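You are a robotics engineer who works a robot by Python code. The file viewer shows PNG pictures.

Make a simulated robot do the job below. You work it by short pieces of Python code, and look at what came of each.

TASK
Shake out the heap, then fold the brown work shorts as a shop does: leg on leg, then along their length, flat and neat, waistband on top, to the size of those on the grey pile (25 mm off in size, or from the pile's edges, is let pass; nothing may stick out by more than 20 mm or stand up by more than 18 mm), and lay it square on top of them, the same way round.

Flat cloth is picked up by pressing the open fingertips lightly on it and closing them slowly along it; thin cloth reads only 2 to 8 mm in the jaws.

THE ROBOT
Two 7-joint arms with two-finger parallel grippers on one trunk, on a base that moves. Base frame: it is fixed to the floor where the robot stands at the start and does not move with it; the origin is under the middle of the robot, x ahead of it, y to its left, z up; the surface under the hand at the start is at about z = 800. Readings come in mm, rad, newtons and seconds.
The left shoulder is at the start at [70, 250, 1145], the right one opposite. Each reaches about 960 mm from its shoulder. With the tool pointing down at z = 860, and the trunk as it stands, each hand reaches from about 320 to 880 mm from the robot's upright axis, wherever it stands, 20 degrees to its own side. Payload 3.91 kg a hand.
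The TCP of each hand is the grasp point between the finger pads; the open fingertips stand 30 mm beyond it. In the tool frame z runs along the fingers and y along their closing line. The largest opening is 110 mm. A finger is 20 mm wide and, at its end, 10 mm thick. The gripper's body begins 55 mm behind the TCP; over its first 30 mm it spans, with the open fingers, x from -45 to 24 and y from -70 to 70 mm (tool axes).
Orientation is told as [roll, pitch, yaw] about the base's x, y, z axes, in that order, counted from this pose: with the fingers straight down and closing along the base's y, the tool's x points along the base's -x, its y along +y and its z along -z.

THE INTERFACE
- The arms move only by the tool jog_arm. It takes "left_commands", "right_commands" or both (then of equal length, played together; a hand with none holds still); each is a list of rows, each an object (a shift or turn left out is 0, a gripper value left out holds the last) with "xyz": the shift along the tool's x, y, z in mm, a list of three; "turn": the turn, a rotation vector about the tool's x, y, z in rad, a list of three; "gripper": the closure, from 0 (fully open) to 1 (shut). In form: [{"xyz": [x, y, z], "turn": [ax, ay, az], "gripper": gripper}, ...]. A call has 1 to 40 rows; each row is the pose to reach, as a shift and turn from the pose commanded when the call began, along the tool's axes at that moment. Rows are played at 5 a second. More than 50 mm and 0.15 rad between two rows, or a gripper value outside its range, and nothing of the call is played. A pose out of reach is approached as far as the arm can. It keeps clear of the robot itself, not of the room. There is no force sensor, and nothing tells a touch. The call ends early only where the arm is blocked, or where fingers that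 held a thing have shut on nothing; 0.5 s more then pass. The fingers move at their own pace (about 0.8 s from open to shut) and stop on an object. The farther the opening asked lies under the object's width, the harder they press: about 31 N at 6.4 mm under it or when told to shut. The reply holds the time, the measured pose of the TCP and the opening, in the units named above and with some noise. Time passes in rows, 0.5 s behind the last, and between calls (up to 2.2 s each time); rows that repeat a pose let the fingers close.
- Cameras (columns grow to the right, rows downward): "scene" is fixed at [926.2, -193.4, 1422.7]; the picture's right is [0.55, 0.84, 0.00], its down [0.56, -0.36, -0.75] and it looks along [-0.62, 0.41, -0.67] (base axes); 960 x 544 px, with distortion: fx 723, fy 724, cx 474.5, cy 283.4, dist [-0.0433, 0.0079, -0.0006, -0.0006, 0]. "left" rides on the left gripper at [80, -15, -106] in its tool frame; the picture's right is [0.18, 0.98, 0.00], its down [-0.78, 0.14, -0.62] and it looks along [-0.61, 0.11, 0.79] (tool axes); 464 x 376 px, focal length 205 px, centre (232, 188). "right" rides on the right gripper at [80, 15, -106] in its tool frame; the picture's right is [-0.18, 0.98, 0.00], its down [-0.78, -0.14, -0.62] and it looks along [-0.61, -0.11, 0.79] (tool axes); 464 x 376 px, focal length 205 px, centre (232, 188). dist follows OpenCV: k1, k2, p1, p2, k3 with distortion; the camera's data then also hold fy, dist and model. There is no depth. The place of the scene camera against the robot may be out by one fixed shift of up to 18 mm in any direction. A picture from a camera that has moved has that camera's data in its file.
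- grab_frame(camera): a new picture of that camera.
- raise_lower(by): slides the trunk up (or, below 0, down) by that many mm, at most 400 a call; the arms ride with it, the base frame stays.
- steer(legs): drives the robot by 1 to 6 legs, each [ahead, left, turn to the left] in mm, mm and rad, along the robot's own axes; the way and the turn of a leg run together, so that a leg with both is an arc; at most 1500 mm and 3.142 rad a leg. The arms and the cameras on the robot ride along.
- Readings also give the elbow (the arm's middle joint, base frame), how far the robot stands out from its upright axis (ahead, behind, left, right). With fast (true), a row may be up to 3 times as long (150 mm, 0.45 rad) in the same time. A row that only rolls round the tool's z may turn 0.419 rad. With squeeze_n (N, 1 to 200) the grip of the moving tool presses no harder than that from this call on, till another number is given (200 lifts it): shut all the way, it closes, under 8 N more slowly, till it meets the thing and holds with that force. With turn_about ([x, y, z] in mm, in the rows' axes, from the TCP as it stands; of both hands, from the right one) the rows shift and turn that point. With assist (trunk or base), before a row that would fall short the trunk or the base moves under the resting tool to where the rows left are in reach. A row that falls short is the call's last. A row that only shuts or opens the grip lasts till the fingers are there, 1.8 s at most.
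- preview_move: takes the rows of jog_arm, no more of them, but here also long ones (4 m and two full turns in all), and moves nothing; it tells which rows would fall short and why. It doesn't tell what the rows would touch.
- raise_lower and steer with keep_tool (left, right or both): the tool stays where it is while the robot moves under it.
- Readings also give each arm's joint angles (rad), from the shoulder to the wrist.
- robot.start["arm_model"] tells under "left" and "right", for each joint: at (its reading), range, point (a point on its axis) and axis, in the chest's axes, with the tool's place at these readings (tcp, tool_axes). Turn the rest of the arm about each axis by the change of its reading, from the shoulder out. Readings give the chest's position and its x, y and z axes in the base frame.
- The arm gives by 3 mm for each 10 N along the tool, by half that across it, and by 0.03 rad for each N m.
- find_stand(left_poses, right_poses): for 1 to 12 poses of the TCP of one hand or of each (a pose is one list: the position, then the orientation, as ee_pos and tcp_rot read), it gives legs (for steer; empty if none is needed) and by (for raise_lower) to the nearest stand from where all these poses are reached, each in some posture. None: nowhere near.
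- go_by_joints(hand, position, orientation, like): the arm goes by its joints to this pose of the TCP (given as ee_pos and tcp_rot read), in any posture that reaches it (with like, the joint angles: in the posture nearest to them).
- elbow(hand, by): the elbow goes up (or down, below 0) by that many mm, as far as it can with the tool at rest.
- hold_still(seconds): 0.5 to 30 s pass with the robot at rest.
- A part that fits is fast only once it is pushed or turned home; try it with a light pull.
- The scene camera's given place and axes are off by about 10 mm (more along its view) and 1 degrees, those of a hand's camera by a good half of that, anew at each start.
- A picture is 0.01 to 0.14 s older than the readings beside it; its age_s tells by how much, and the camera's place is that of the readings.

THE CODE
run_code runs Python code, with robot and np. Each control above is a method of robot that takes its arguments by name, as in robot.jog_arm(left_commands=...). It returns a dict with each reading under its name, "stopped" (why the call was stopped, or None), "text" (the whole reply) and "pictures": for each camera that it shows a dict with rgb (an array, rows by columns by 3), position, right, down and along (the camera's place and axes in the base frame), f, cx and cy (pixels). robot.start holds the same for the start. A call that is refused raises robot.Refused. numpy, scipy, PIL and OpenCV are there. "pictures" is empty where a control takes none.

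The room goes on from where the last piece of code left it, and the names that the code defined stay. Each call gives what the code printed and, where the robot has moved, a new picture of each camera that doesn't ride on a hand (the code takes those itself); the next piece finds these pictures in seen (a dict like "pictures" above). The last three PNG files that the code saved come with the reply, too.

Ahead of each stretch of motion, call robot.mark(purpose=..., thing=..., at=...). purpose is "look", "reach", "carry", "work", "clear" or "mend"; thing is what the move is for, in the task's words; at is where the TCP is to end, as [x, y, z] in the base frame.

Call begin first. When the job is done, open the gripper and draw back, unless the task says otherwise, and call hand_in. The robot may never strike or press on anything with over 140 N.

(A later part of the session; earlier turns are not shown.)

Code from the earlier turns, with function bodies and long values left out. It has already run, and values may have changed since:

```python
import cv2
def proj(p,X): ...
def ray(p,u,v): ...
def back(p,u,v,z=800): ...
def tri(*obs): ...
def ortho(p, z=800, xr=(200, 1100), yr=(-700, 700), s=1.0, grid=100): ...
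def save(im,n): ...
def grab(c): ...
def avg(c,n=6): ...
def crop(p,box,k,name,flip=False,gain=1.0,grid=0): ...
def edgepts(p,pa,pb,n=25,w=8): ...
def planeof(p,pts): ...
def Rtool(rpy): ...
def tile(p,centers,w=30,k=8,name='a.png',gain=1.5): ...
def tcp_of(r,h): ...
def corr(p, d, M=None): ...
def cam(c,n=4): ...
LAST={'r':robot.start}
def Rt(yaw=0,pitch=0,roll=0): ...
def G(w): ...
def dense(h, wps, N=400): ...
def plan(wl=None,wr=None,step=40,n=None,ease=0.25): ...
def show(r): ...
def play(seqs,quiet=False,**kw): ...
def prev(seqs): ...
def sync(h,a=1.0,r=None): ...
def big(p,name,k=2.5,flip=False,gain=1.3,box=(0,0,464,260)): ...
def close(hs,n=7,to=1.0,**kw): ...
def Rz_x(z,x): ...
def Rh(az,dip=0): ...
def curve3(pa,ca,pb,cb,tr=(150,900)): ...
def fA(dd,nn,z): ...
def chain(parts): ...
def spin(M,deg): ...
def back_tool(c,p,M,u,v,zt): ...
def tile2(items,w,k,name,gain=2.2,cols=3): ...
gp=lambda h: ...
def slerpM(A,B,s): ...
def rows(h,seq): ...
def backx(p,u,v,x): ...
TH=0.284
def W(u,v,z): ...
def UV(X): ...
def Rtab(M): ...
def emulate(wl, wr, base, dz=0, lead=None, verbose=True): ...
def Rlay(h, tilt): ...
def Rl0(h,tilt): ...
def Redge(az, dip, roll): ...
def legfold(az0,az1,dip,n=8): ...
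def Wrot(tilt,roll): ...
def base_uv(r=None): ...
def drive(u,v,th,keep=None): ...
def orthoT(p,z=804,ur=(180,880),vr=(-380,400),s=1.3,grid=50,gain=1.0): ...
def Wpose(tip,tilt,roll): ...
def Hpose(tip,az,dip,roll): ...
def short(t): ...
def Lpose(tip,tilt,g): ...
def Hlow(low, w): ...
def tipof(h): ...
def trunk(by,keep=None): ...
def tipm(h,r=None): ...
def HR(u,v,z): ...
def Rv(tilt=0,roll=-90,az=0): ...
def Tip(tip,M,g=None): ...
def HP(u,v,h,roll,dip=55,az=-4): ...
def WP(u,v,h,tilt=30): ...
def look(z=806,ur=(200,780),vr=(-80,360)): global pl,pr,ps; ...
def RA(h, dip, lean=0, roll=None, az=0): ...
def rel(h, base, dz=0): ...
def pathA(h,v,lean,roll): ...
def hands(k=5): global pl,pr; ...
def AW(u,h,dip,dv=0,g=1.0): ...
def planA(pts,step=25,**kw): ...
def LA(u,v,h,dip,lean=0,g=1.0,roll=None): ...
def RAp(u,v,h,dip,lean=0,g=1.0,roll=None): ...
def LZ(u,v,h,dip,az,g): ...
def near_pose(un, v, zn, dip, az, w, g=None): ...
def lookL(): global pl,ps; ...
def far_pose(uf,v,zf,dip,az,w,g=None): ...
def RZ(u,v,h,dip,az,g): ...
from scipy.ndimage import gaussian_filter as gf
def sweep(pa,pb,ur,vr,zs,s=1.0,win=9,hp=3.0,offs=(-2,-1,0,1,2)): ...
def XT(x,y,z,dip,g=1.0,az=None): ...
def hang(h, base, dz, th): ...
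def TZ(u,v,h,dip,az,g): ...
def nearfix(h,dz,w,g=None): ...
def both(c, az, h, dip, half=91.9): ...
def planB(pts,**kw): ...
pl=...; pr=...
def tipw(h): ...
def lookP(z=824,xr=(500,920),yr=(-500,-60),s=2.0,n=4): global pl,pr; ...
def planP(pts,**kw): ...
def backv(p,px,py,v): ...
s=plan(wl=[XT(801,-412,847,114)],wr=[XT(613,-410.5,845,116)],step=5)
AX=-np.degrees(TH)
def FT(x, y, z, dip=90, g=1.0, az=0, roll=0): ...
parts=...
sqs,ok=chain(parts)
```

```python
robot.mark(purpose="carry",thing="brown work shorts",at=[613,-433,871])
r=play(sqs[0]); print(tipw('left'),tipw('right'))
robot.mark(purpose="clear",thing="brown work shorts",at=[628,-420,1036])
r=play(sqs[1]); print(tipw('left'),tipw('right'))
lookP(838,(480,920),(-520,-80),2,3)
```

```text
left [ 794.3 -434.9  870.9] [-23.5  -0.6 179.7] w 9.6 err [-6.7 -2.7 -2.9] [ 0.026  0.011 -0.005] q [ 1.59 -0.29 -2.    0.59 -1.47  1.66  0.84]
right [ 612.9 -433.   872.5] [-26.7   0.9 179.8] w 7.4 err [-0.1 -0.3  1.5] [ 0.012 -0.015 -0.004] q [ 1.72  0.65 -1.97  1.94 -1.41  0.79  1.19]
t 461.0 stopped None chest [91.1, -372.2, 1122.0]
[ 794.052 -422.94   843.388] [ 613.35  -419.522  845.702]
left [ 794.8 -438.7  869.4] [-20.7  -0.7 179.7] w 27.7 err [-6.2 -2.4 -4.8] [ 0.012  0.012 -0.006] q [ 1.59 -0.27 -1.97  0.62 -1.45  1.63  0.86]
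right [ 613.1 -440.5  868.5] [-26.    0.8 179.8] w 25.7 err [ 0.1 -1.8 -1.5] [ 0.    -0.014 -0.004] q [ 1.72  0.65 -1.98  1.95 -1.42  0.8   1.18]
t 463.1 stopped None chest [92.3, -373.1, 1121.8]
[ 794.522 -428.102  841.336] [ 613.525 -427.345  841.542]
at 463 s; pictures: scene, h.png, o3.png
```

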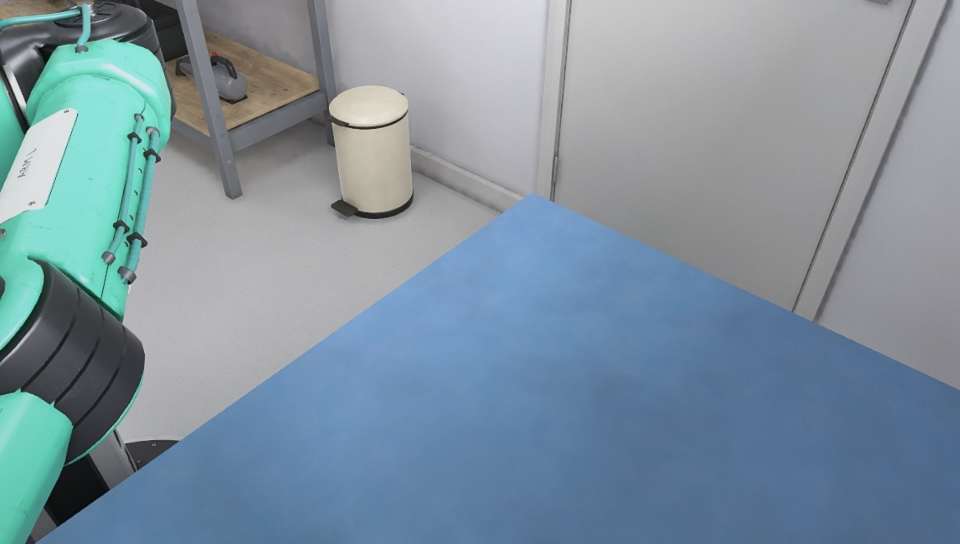

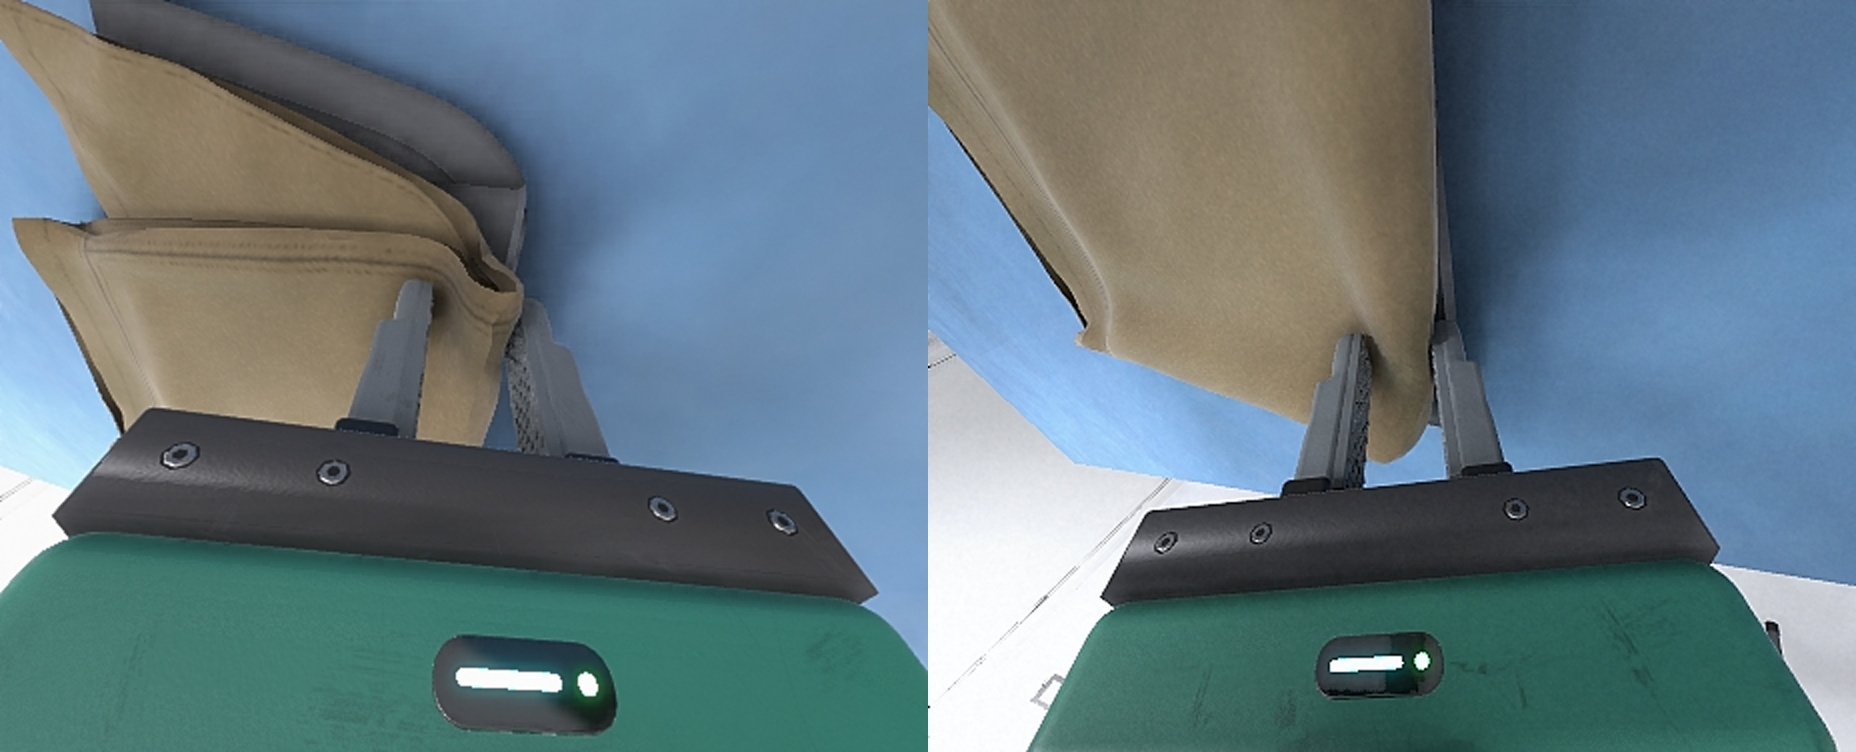

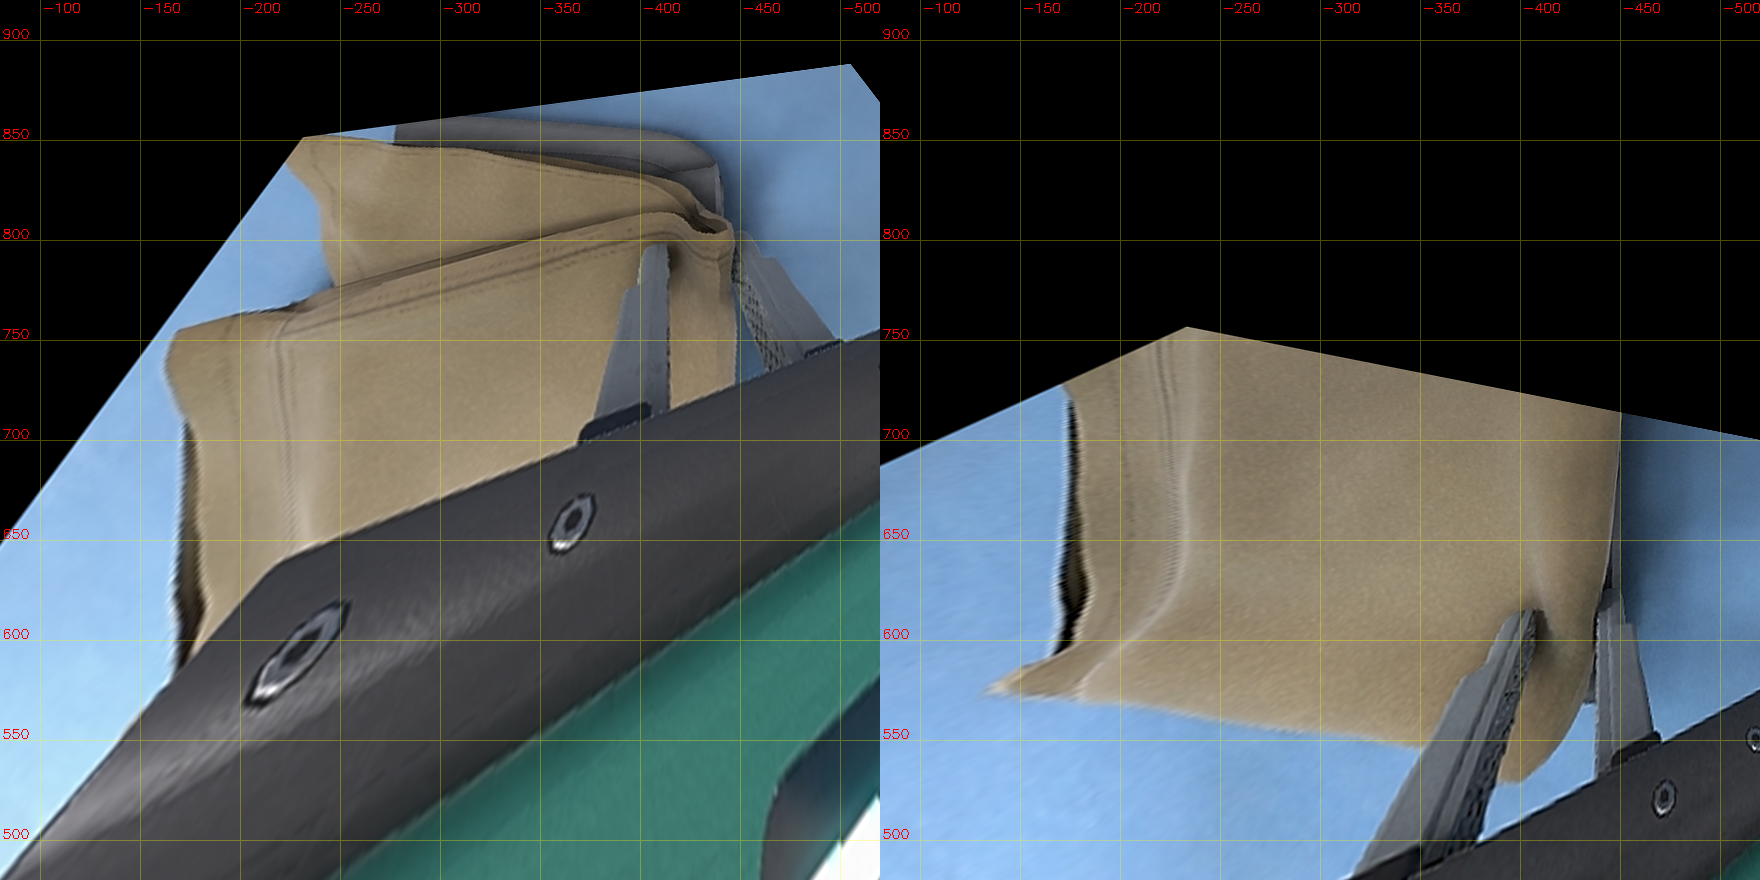

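```python
s=plan(wl=[XT(800,-433,866,107,G(32)),XT(797,-438,897,100,G(36)),FT(760,-300,975,80,G(70)),FT(645,-200,1010,60,G(100))],
       wr=[XT(613,-432,863,113,G(32)),XT(613,-442,895,108,G(36)),FT(610,-450,965,85,G(70)),FT(645,-420,1010,60,G(100))],step=32)
r=prev(s)
if 'every row' in r['text']:
    r=play(s,squeeze_n=200)
    lookP(838,(480,920),(-520,-80),2,6)
    A1,B1=pl,pr
```

```text
every row is in reach
left [ 627.3 -203.4 1035.7] [ -1.   29.3 179.1] w 98.7 err [-2.7 -3.4 -0.3] [ 0.016  0.012 -0.007] q [ 2.04  0.78 -1.87  2.18 -1.79  1.33  1.42]
right [ 628.2 -420.6 1034.9] [ -0.1  30.6 179.4] w 98.7 err [-1.8 -0.6 -1.1] [ 0.002 -0.01  -0.01 ] q [ 2.18  0.4  -2.    2.07 -1.71  1.19  1.69]
t 467.6 stopped None chest [91.0, -371.1, 1122.1]
at 468 s; pictures: scene, h.png, o3.png
```

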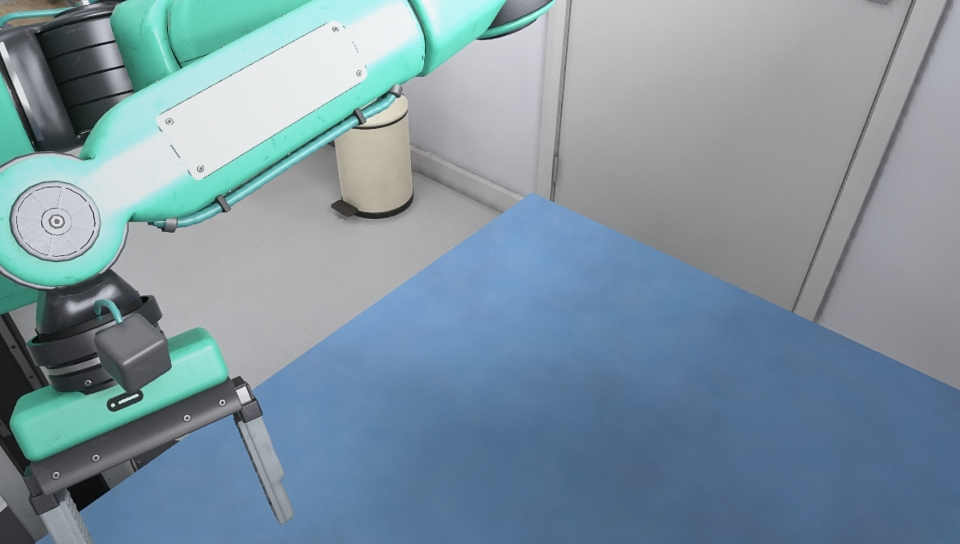

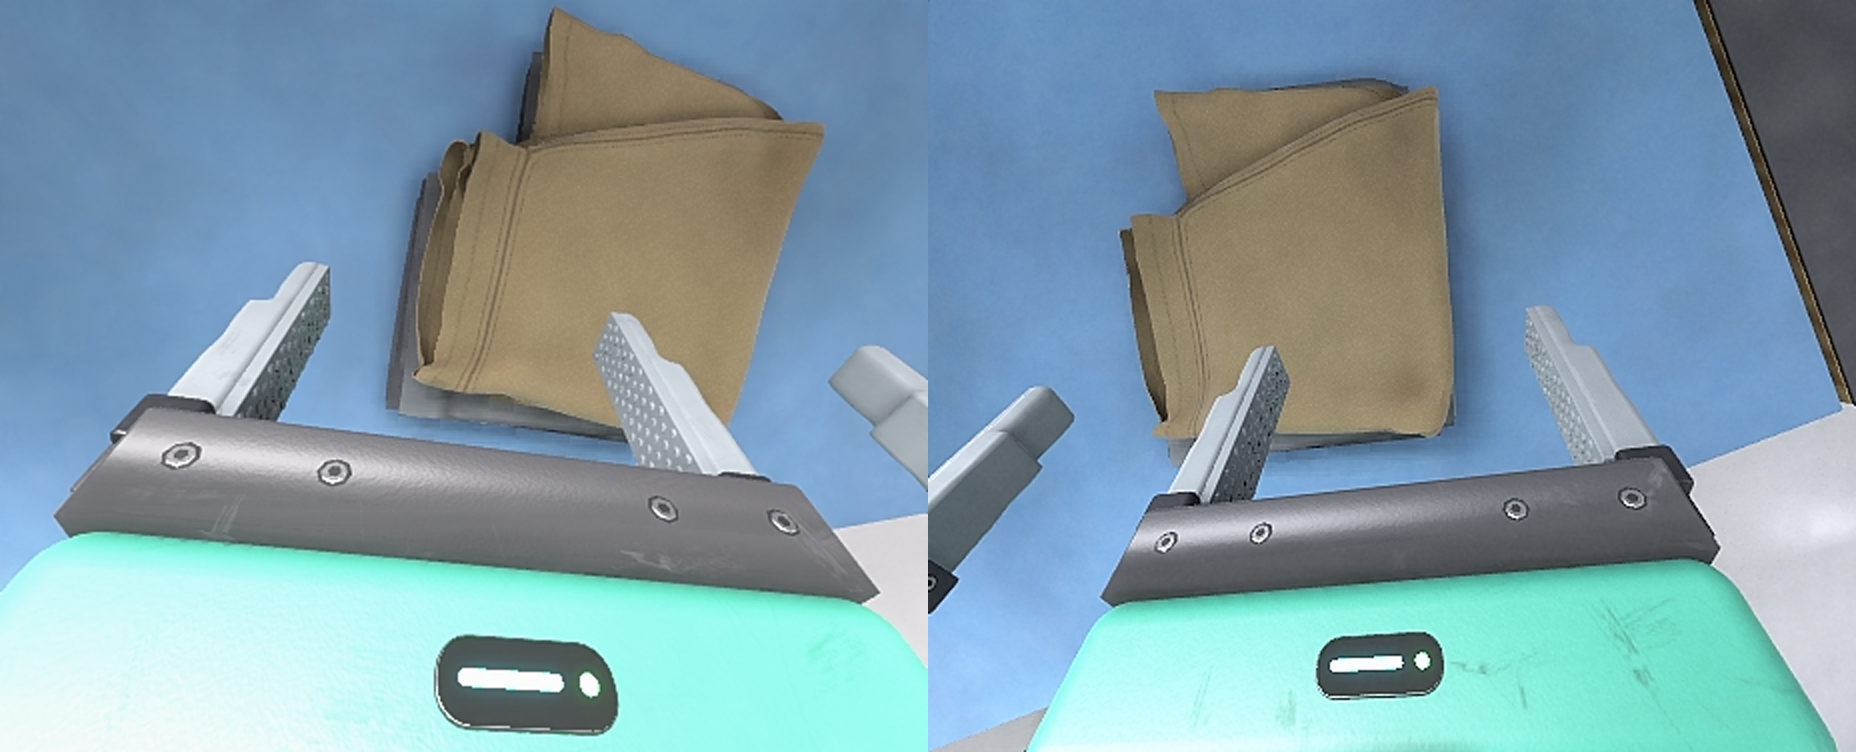

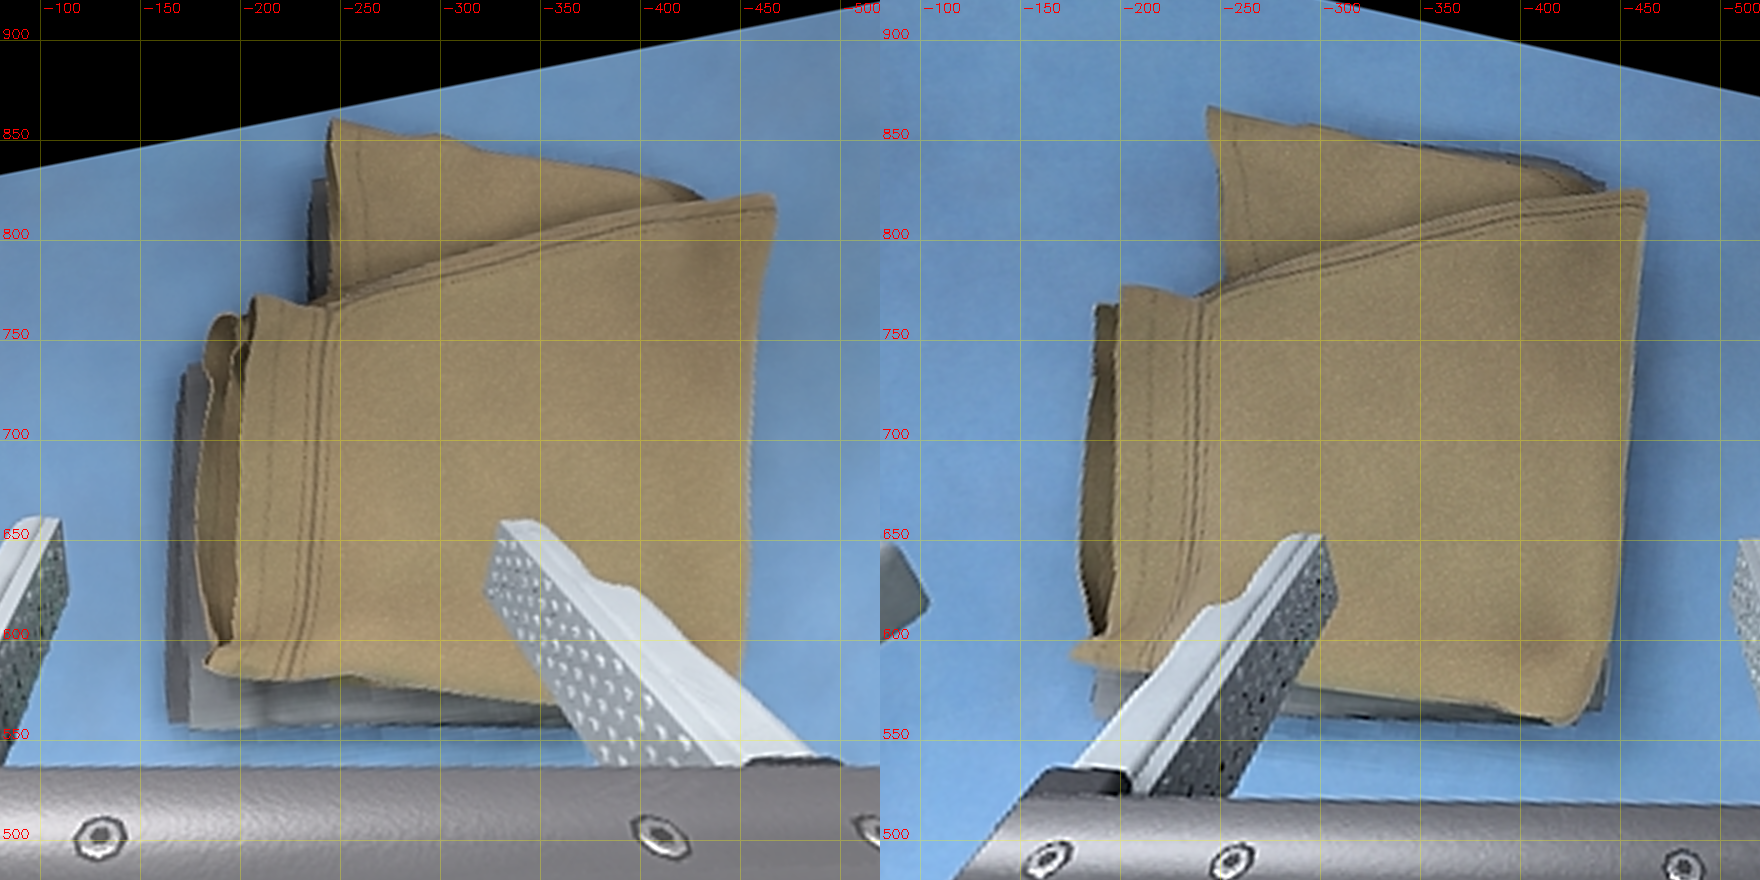

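```python
A1=cam('left',12); B1=cam('right',12)
crop(A1,(180,0,430,230),6,'ca.png',grid=10)
crop(B1,(80,20,290,245),6,'cb.png',grid=10)
print(A1['position'],B1['position'])
```

```text
[ 640.133 -192.923 1158.515] [ 651.922 -433.516 1174.361]
at 468 s; pictures: ca.png, cb.png
```

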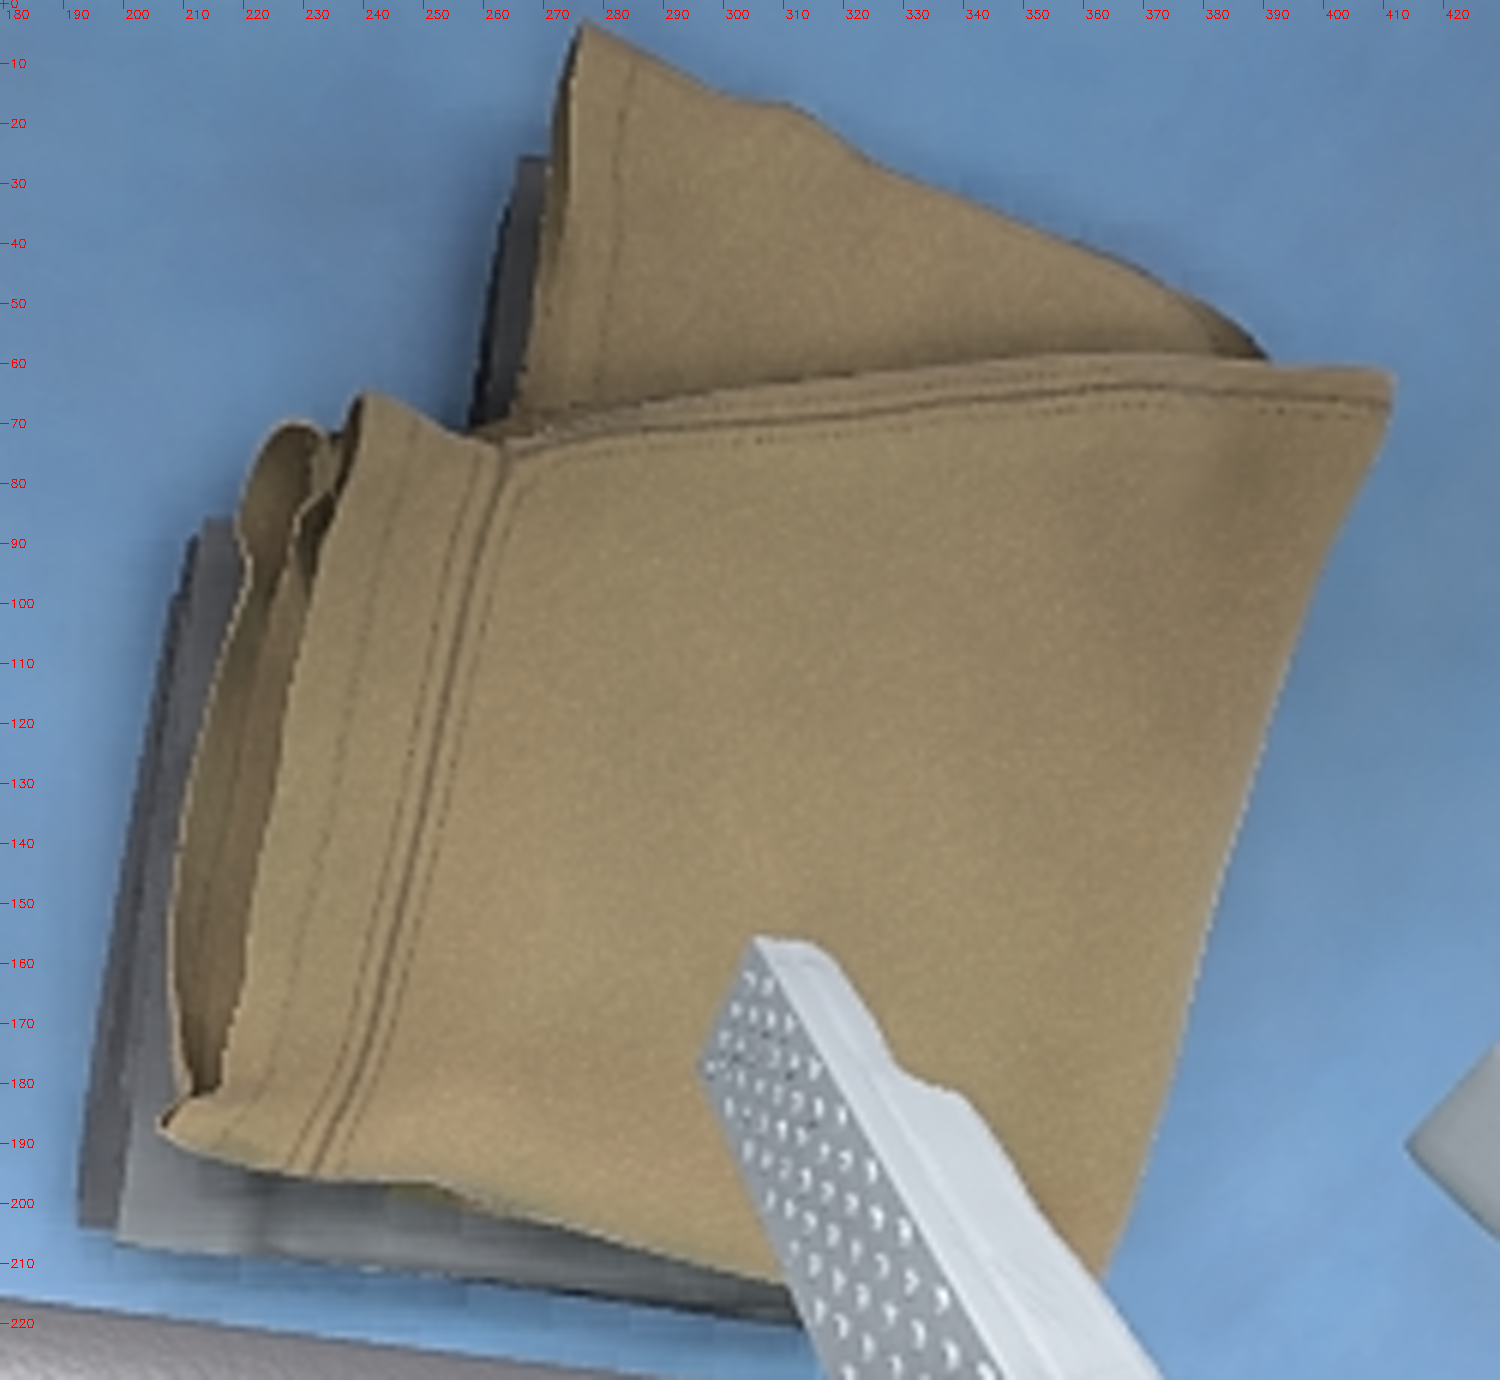

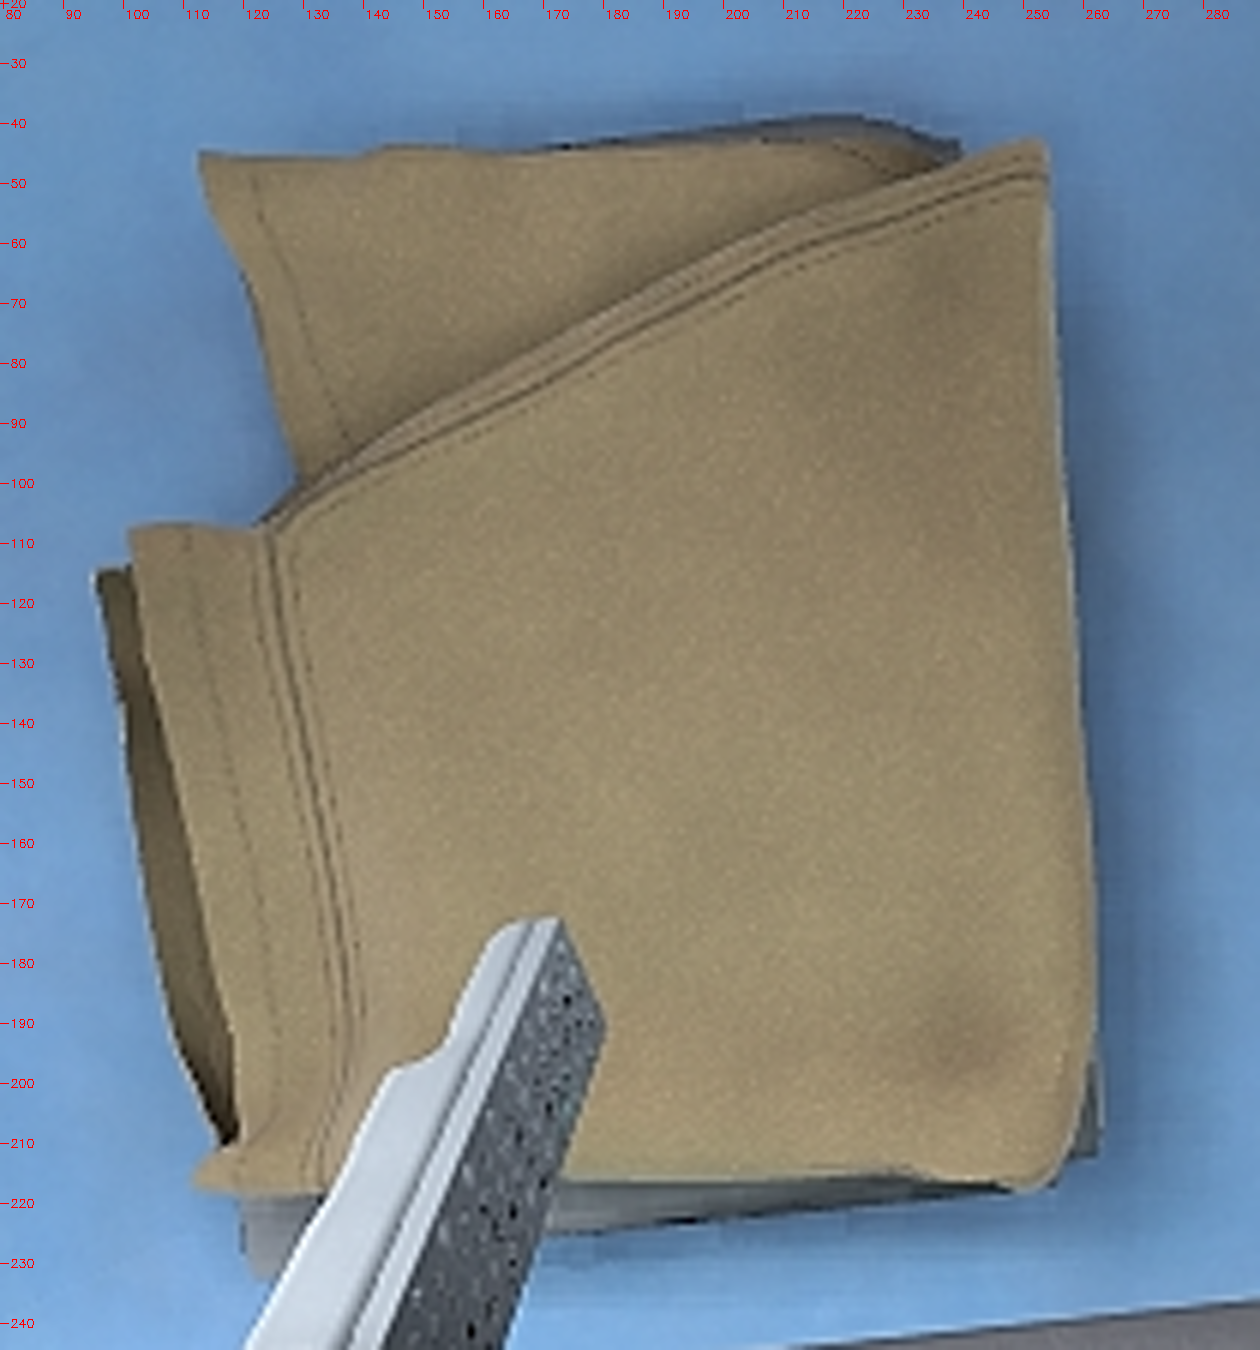

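```python
def ca(x,y): return (180+x/6-0.5,0+y/6-0.5)
def cb(x,y): return (80+x/6-0.5,20+y/6-0.5)
pts={'hem corner':(ca(585,22),cb(200,152)),'waist far top':(ca(363,392),cb(130,528)),'seam far':(ca(505,455),cb(268,535)),'fold far':(ca(1392,372),cb(1045,142)),
     'fold far seam':(ca(1388,405),cb(1047,178)),'waist near':(ca(160,1128),cb(192,1185)),'notch near':(ca(222,1088),cb(240,1142)),'pile near waist':(ca(117,1243),cb(250,1275)),'inner far':(ca(295,422),cb(95,570))}
for k,(a,b) in pts.items():
    X,e=tri((A1,*a),(B1,*b)); print(k,X.round(1),e)
def sweepB(pa,pb,xr,yr,zs,s=1.0,win=7,hp=3.0,offs=range(-8,9)):
    xs=np.arange(xr[1],xr[0],-1/s); ys=np.arange(yr[1],yr[0],-1/s); Y,X=np.meshgrid(ys,xs)
    ga=np.log(pa['rgb'].astype(np.float32).mean(2)+5); gb=np.log(pb['rgb'].astype(np.float32).mean(2)+5)
    offs=list(offs); C=np.zeros((len(offs),len(zs))+X.shape,np.float32)
    def nrm(g,p,P):
        uv=proj(p,P).astype(np.float32); im=cv2.remap(g,uv[...,0],uv[...,1],cv2.INTER_CUBIC)
        im=gf(im,0.8*s)-gf(im,hp*s); return im/np.sqrt(gf(im*im,4*s)+1e-6)
    for j,z in enumerate(zs):
        P=np.stack([X,Y,np.full_like(X,z)],-1)
        A=nrm(ga,pa,P); B=nrm(gb,pb,P)
        for i,o in enumerate(offs): C[i,j]=gf(A*np.roll(B,int(round(o*s)),0),win*s)
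    return C,X,Y
zs=np.arange(815,875,1.0)
C,X,Y=sweepB(A1,B1,(540,880),(-480,-150),zs)
m=(X>670)&(X<760)&(Y<-250)&(Y>-420)
sc=C.max(1)[:,m].mean(1); print(sc.round(2))
```

```text
hem corner [ 863.  -246.   839.7] [array([ 0.5, -2.6]), array([1., 2.])]
waist far top [ 772.5 -206.8  845.1] [array([ 0.2, -2. ]), array([0.8, 1.5])]
seam far [ 765.3 -243.2  842. ] [array([ 0.2, -1.5]), array([0.5, 1.2])]
fold far [ 822.4 -463.2  840.9] [array([ 0.1, -0.2]), array([0. , 0.2])]
fold far seam [ 813.2 -462.3  843.3] [array([ 0., -0.]), array([0., 0.])]
waist near [ 591.6 -182.5  848.8] [array([ 0.2, -1.4]), array([0.2, 1.3])]
notch near [ 602.3 -196.6  844. ] [array([ 0.1, -0.8]), array([0.1, 0.7])]
pile near waist [ 554.9 -174.1  822.6] [array([ 0.3, -2. ]), array([0.1, 1.8])]
inner far [ 764.5 -191.9  842. ] [array([ 0.2, -2.1]), array([0.8, 1.6])]
[0.2  0.19 0.19 0.2  0.2  0.19 0.18 0.2  0.19 0.27 0.47 0.6  0.46 0.26 0.21 0.2  0.2 ]
at 468 s; pictures: none, as the robot has not moved
```

```python
import matplotlib; matplotlib.use('Agg'); import matplotlib.pyplot as plt
def hmap(C,X,Y,zs,name,thr=0.35,vmin=826,vmax=862,offs=None):
    Cm=C.max(0); j=Cm.argmax(0); q=Cm.max(0); o=C.max(1).argmax(0)
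    jj=np.clip(j,1,len(zs)-2); I,J=np.indices(j.shape)
    a,b,c=Cm[jj-1,I,J],Cm[jj,I,J],Cm[jj+1,I,J]; Z=zs[jj]+np.clip(0.5*(a-c)/(a-2*b+c-1e-9),-1,1)*(zs[1]-zs[0])
    Z=np.where(q>thr,Z,np.nan)
    fig,ax=plt.subplots(1,2,figsize=(17,8)); ext=(Y.max(),Y.min(),X.min(),X.max())
    im=ax[0].imshow(Z,extent=ext,vmin=vmin,vmax=vmax,cmap='turbo'); plt.colorbar(im,ax=ax[0]); ax[0].grid(alpha=.3)
    im=ax[1].imshow(np.where(q>thr,o,np.nan),extent=ext,cmap='turbo'); plt.colorbar(im,ax=ax[1])
    plt.tight_layout(); plt.savefig(name,dpi=90); plt.close(); return Z,q,o
Z,q,o=hmap(C,X,Y,zs,'hm.png')
```

```text
Traceback (most recent call last):
  File "code153", line 1, in <module>
    import matplotlib; matplotlib.use('Agg'); import matplotlib.pyplot as plt
    ^^^^^^^^^^^^^^^^^
ModuleNotFoundError: No module named 'matplotlib'
at 468 s; pictures: none, as the robot has not moved
```

```python
def zmap(C,zs,thr=0.35):
    Cm=C.max(0); j=Cm.argmax(0); q=Cm.max(0); o=C.max(1).argmax(0)
    jj=np.clip(j,1,len(zs)-2); I,J=np.indices(j.shape)
    a,b,c=Cm[jj-1,I,J],Cm[jj,I,J],Cm[jj+1,I,J]; Z=zs[jj]+np.clip(0.5*(a-c)/(a-2*b+c-1e-9),-1,1)*(zs[1]-zs[0])
    return np.where(q>thr,Z,np.nan),q,o
def paint(Z,X,Y,vmin,vmax,k=3,st=20,base=0):
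    g=np.nan_to_num(np.clip((Z-vmin)/(vmax-vmin),0,1)*255).astype(np.uint8)
    im=cv2.applyColorMap(g,cv2.COLORMAP_TURBO)[...,::-1].copy(); im[np.isnan(Z)]=90
    im=cv2.resize(im,None,fx=k,fy=k,interpolation=cv2.INTER_NEAREST)
    for i in range(0,Z.shape[0],st):
        cv2.putText(im,'%d'%X[i,0],(0,i*k+4),0,0.4,(255,255,255),1)
        for j in range(st,Z.shape[1],st):
            if i==0: cv2.putText(im,'%d'%Y[0,j],(j*k-16,12),0,0.4,(255,255,255),1)
            elif not np.isnan(Z[i,j]): cv2.putText(im,'%d'%round(Z[i,j]-base),(j*k-8,i*k+4),0,0.45,(0,0,0),1)
    return im
Z,q,o=zmap(C,zs)
save(np.hstack([paint(Z,X,Y,826,862,base=800),paint(np.where(q>.35,o-8.,np.nan),X,Y,-8,8)]),'hm.png')
```

```text
at 468 s; pictures: hm.png
```

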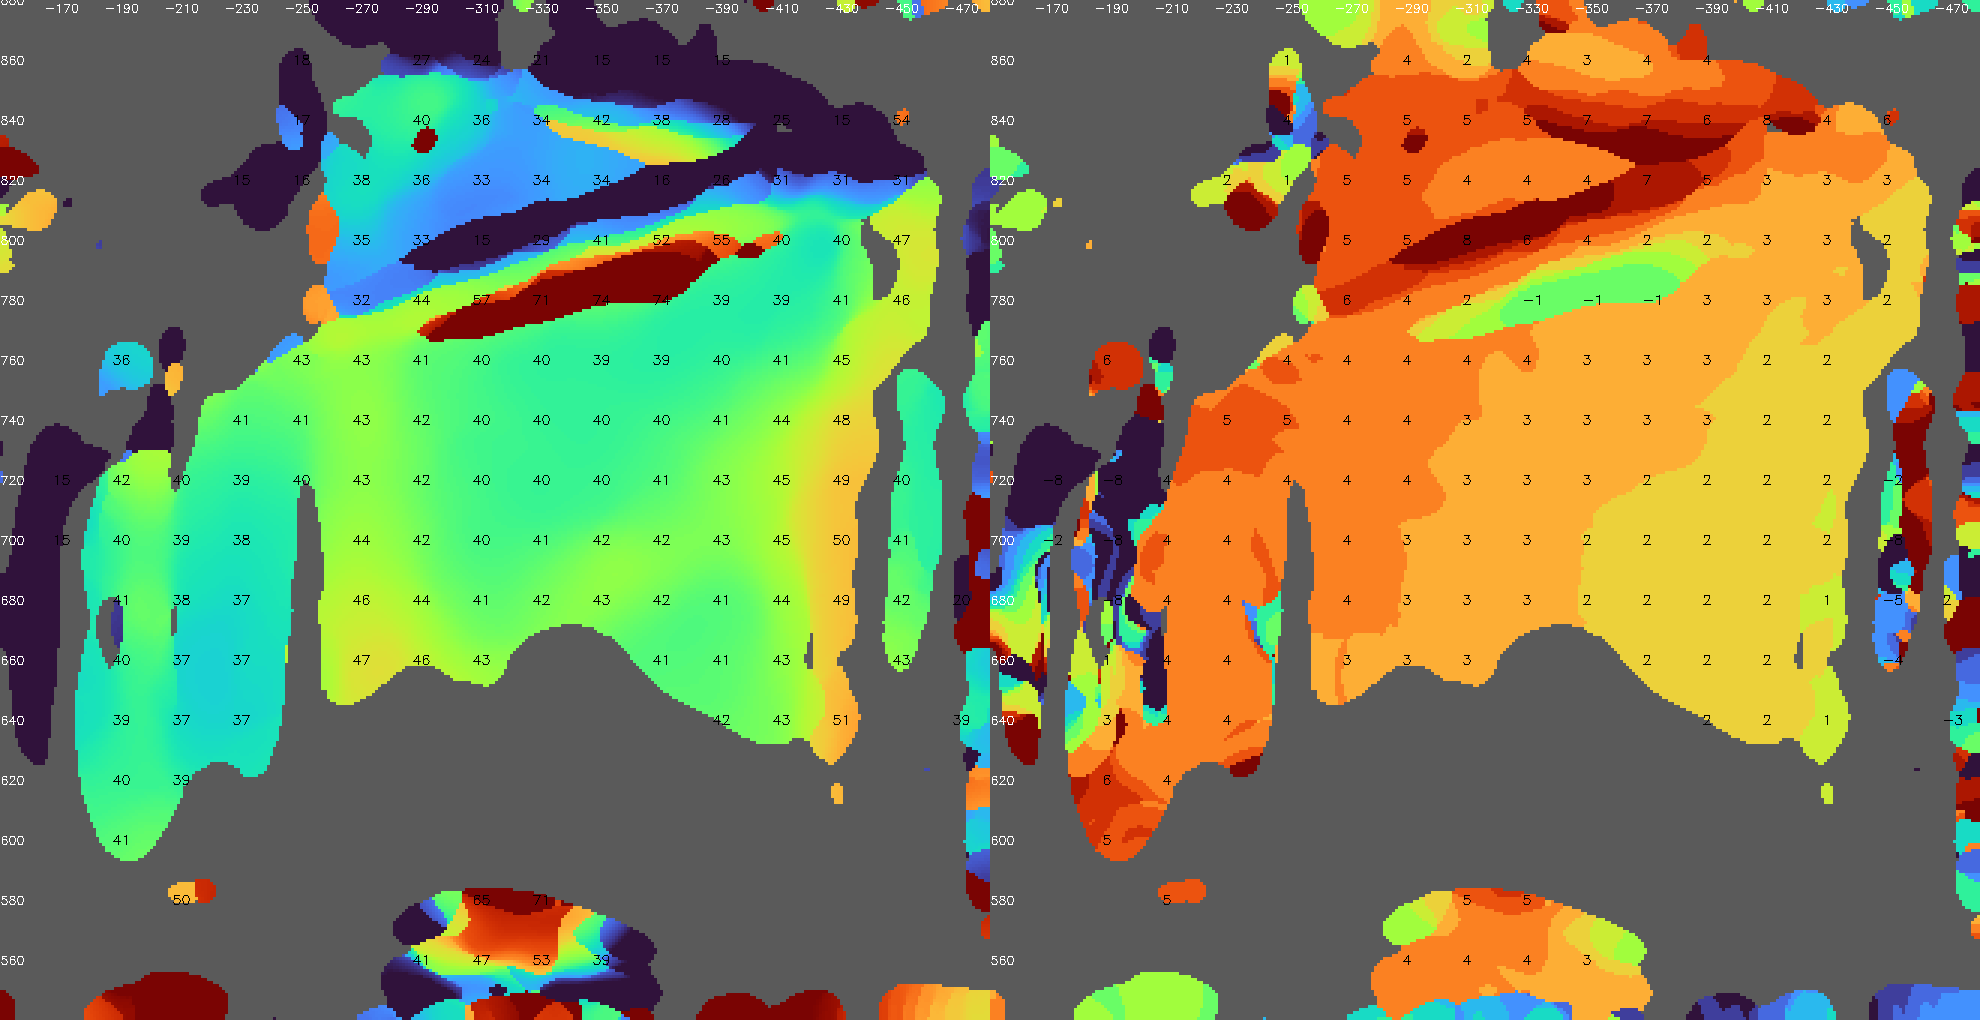

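```python
robot.mark(purpose="reach",thing="brown work shorts, near waist corner",at=[598,-207,905])
s=plan(wl=[FT(615,-200,945,78,G(70),az=40),FT(598,-205,878,90,G(46),az=90)],step=40)
r=prev(s)
if 'every row' in r['text']:
    r=play(s); print(tipw('left'))
    lookP(838,(480,920),(-520,-80),2,6)
    A2,B2=pl,pr
```

```text
every row is in reach
left [ 593.6 -206.6  908. ] [ -0.7   0.8 -90.3] w 46.8 err [-4.4 -1.6  0. ] [ 0.014  0.012 -0.005] q [ 1.82  0.71 -1.93  2.02 -1.48  1.33  2.83]
right [ 628.2 -420.5 1034.9] [ -0.1  30.6 179.4] w 98.7 err [-1.8 -0.5 -1.1] [ 0.002 -0.01  -0.01 ] q [ 2.18  0.4  -2.    2.07 -1.71  1.19  1.69]
t 471.8 stopped None chest [91.2, -370.9, 1122.3]
[ 593.242 -206.178  878.005]
at 472 s; pictures: scene, h.png, o3.png
```

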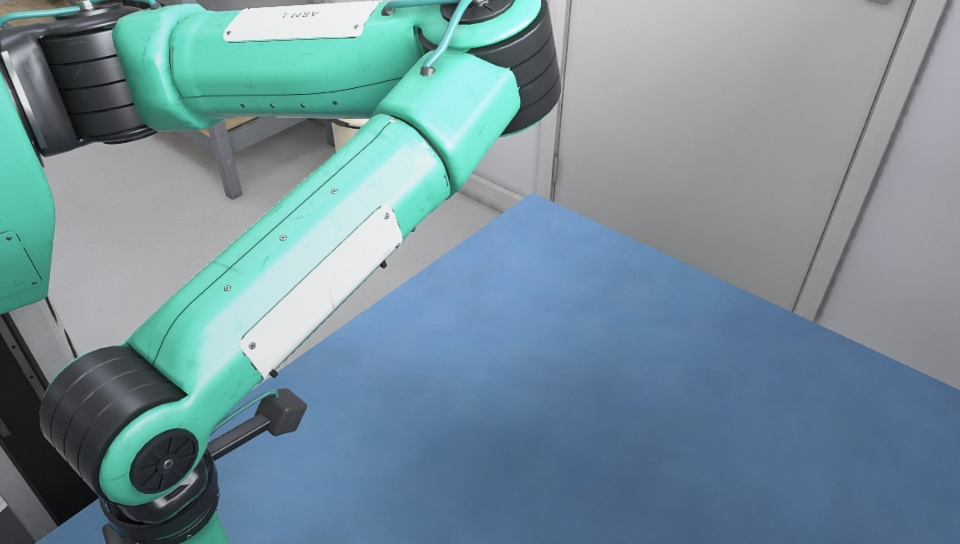

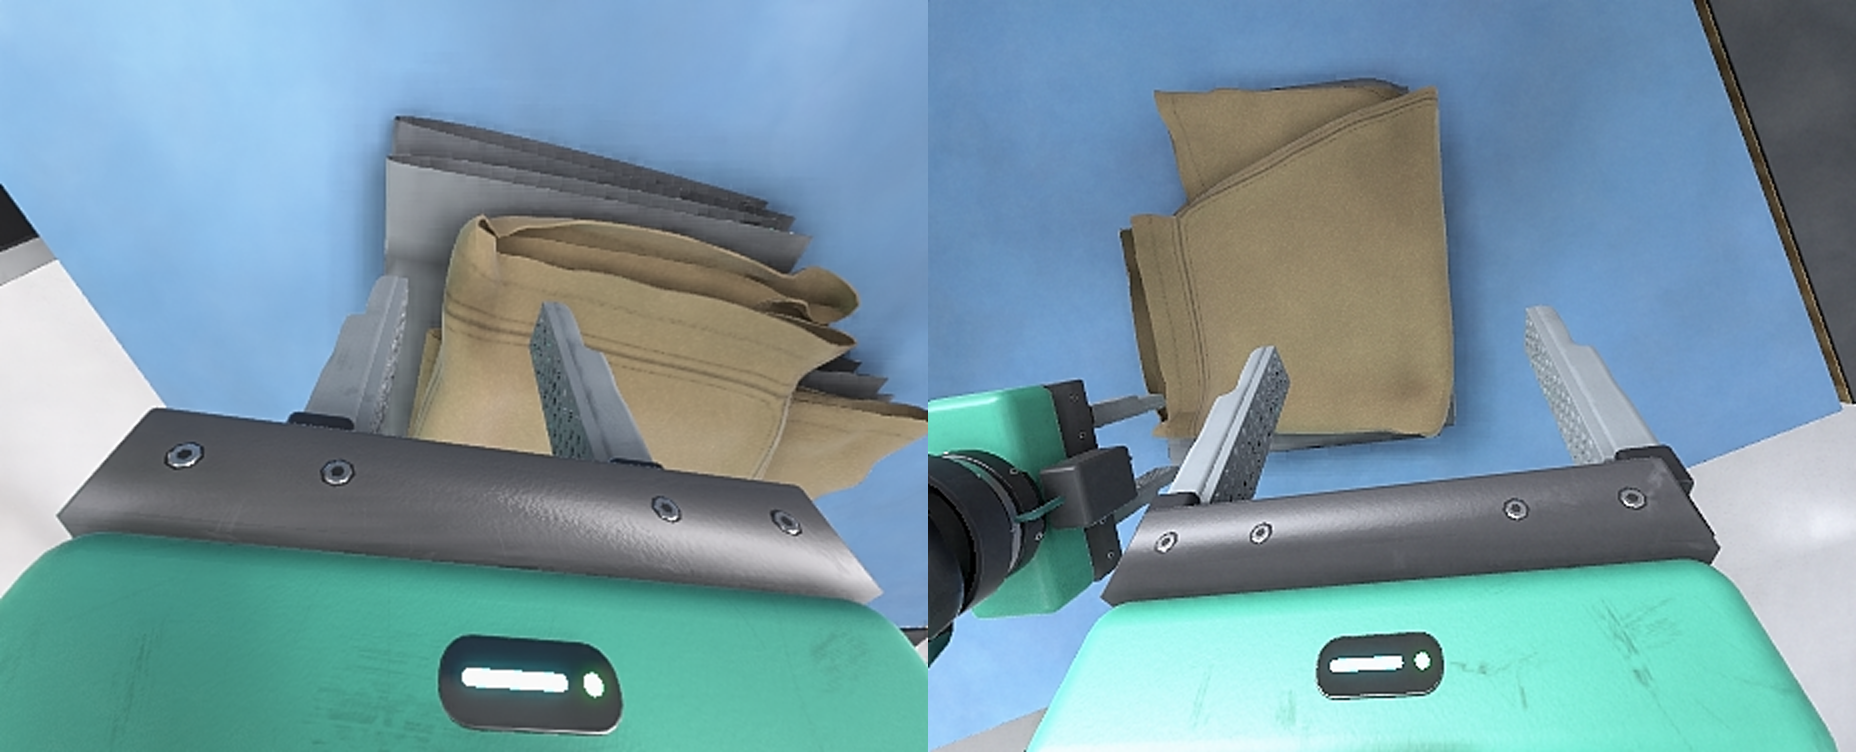

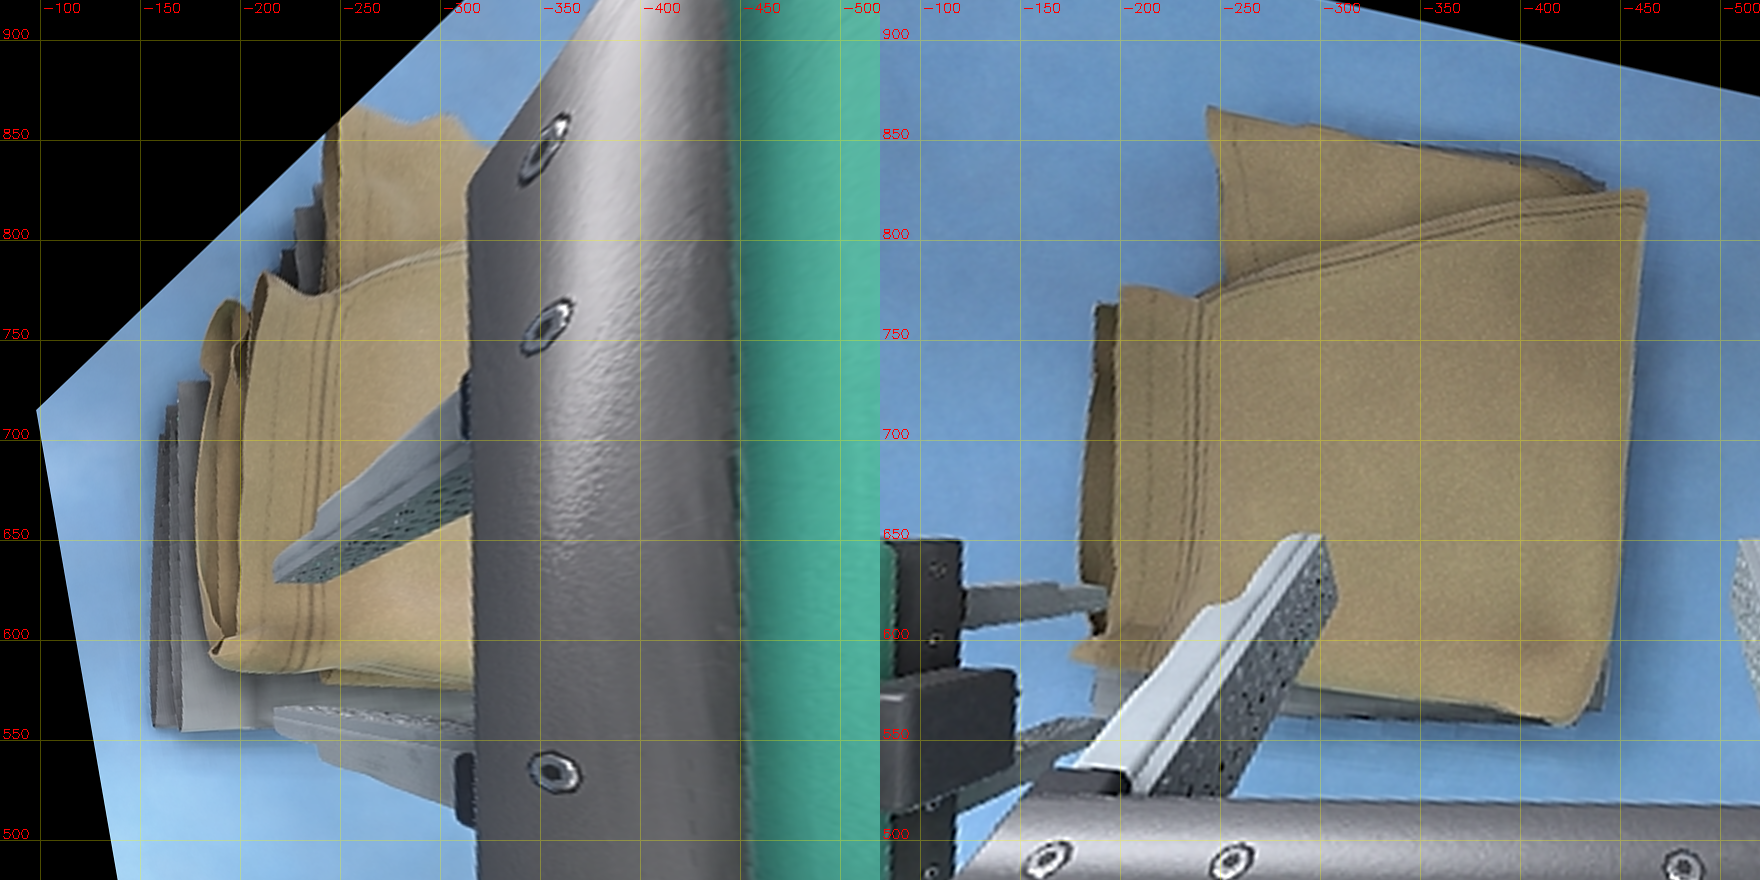

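```python
P0=np.array([700,-310,826.])
out=[]
for k,v in list(globals().items()):
    vs=[(k,v)] if isinstance(v,dict) and 'rgb' in v else ([(f'{k}[{i}]',x) for i,x in enumerate(v) if isinstance(x,dict) and 'rgb' in x] if isinstance(v,(list,tuple)) else ([(f'{k}[{i!r}]',x) for i,x in v.items() if isinstance(x,dict) and 'rgb' in x] if isinstance(v,dict) else []))
    for n,p in vs:
        if p['rgb'].shape[1]!=464: continue
        uv=proj(p,P0)
        if (P0-p['position'])@p['along']>0 and 0<uv[0]<464 and 0<uv[1]<260:
            print(n,np.round(p['position']),np.round(uv),p['rgb'][int(uv[1]),int(uv[0])])
```

```text
R [ 408. -103. 1225.] [172. 192.] [251 254 255]
Rc [ 397. -105. 1226.] [174. 195.] [189 202 212]
L2 [ 487.  144. 1352.] [32. 96.] [142 146 152]
R2 [ 397. -105. 1227.] [174. 196.] [187 199 208]
L3 [ 435.  224. 1448.] [202.  66.] [119 110  88]
L6 [ 557.  446. 1166.] [185.  65.] [125 109  85]
R6 [ 587.   76. 1513.] [285. 188.] [122 130 140]
L7 [ 572.  404. 1188.] [182. 128.] [149 151 157]
R7 [ 467.  -25. 1560.] [ 3. 66.] [106 112 120]
L8 [ 624.  211. 1230.] [158. 126.] [132 134 136]
R9 [ 467.  -25. 1560.] [ 3. 66.] [104 110 118]
L9 [ 700.  144. 1216.] [ 70. 159.] [138 142 148]
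L10 [ 633.  388. 1218.] [175. 127.] [127 130 133]
R11 [ 512.  -84. 1484.] [285. 108.] [119 124 132]
pl [ 581. -138. 1010.] [303. 221.] [ 94 102 113]
pr [ 652. -433. 1174.] [175. 144.] [153 140 111]
A1 [ 640. -193. 1159.] [295. 129.] [154 137 106]
A2 [ 581. -138. 1010.] [303. 221.] [ 94 102 113]
B1 [ 652. -434. 1174.] [175. 144.] [156 142 112]
B2 [ 652. -433. 1174.] [175. 144.] [153 140 111]
at 472 s; pictures: none, as the robot has not moved
```

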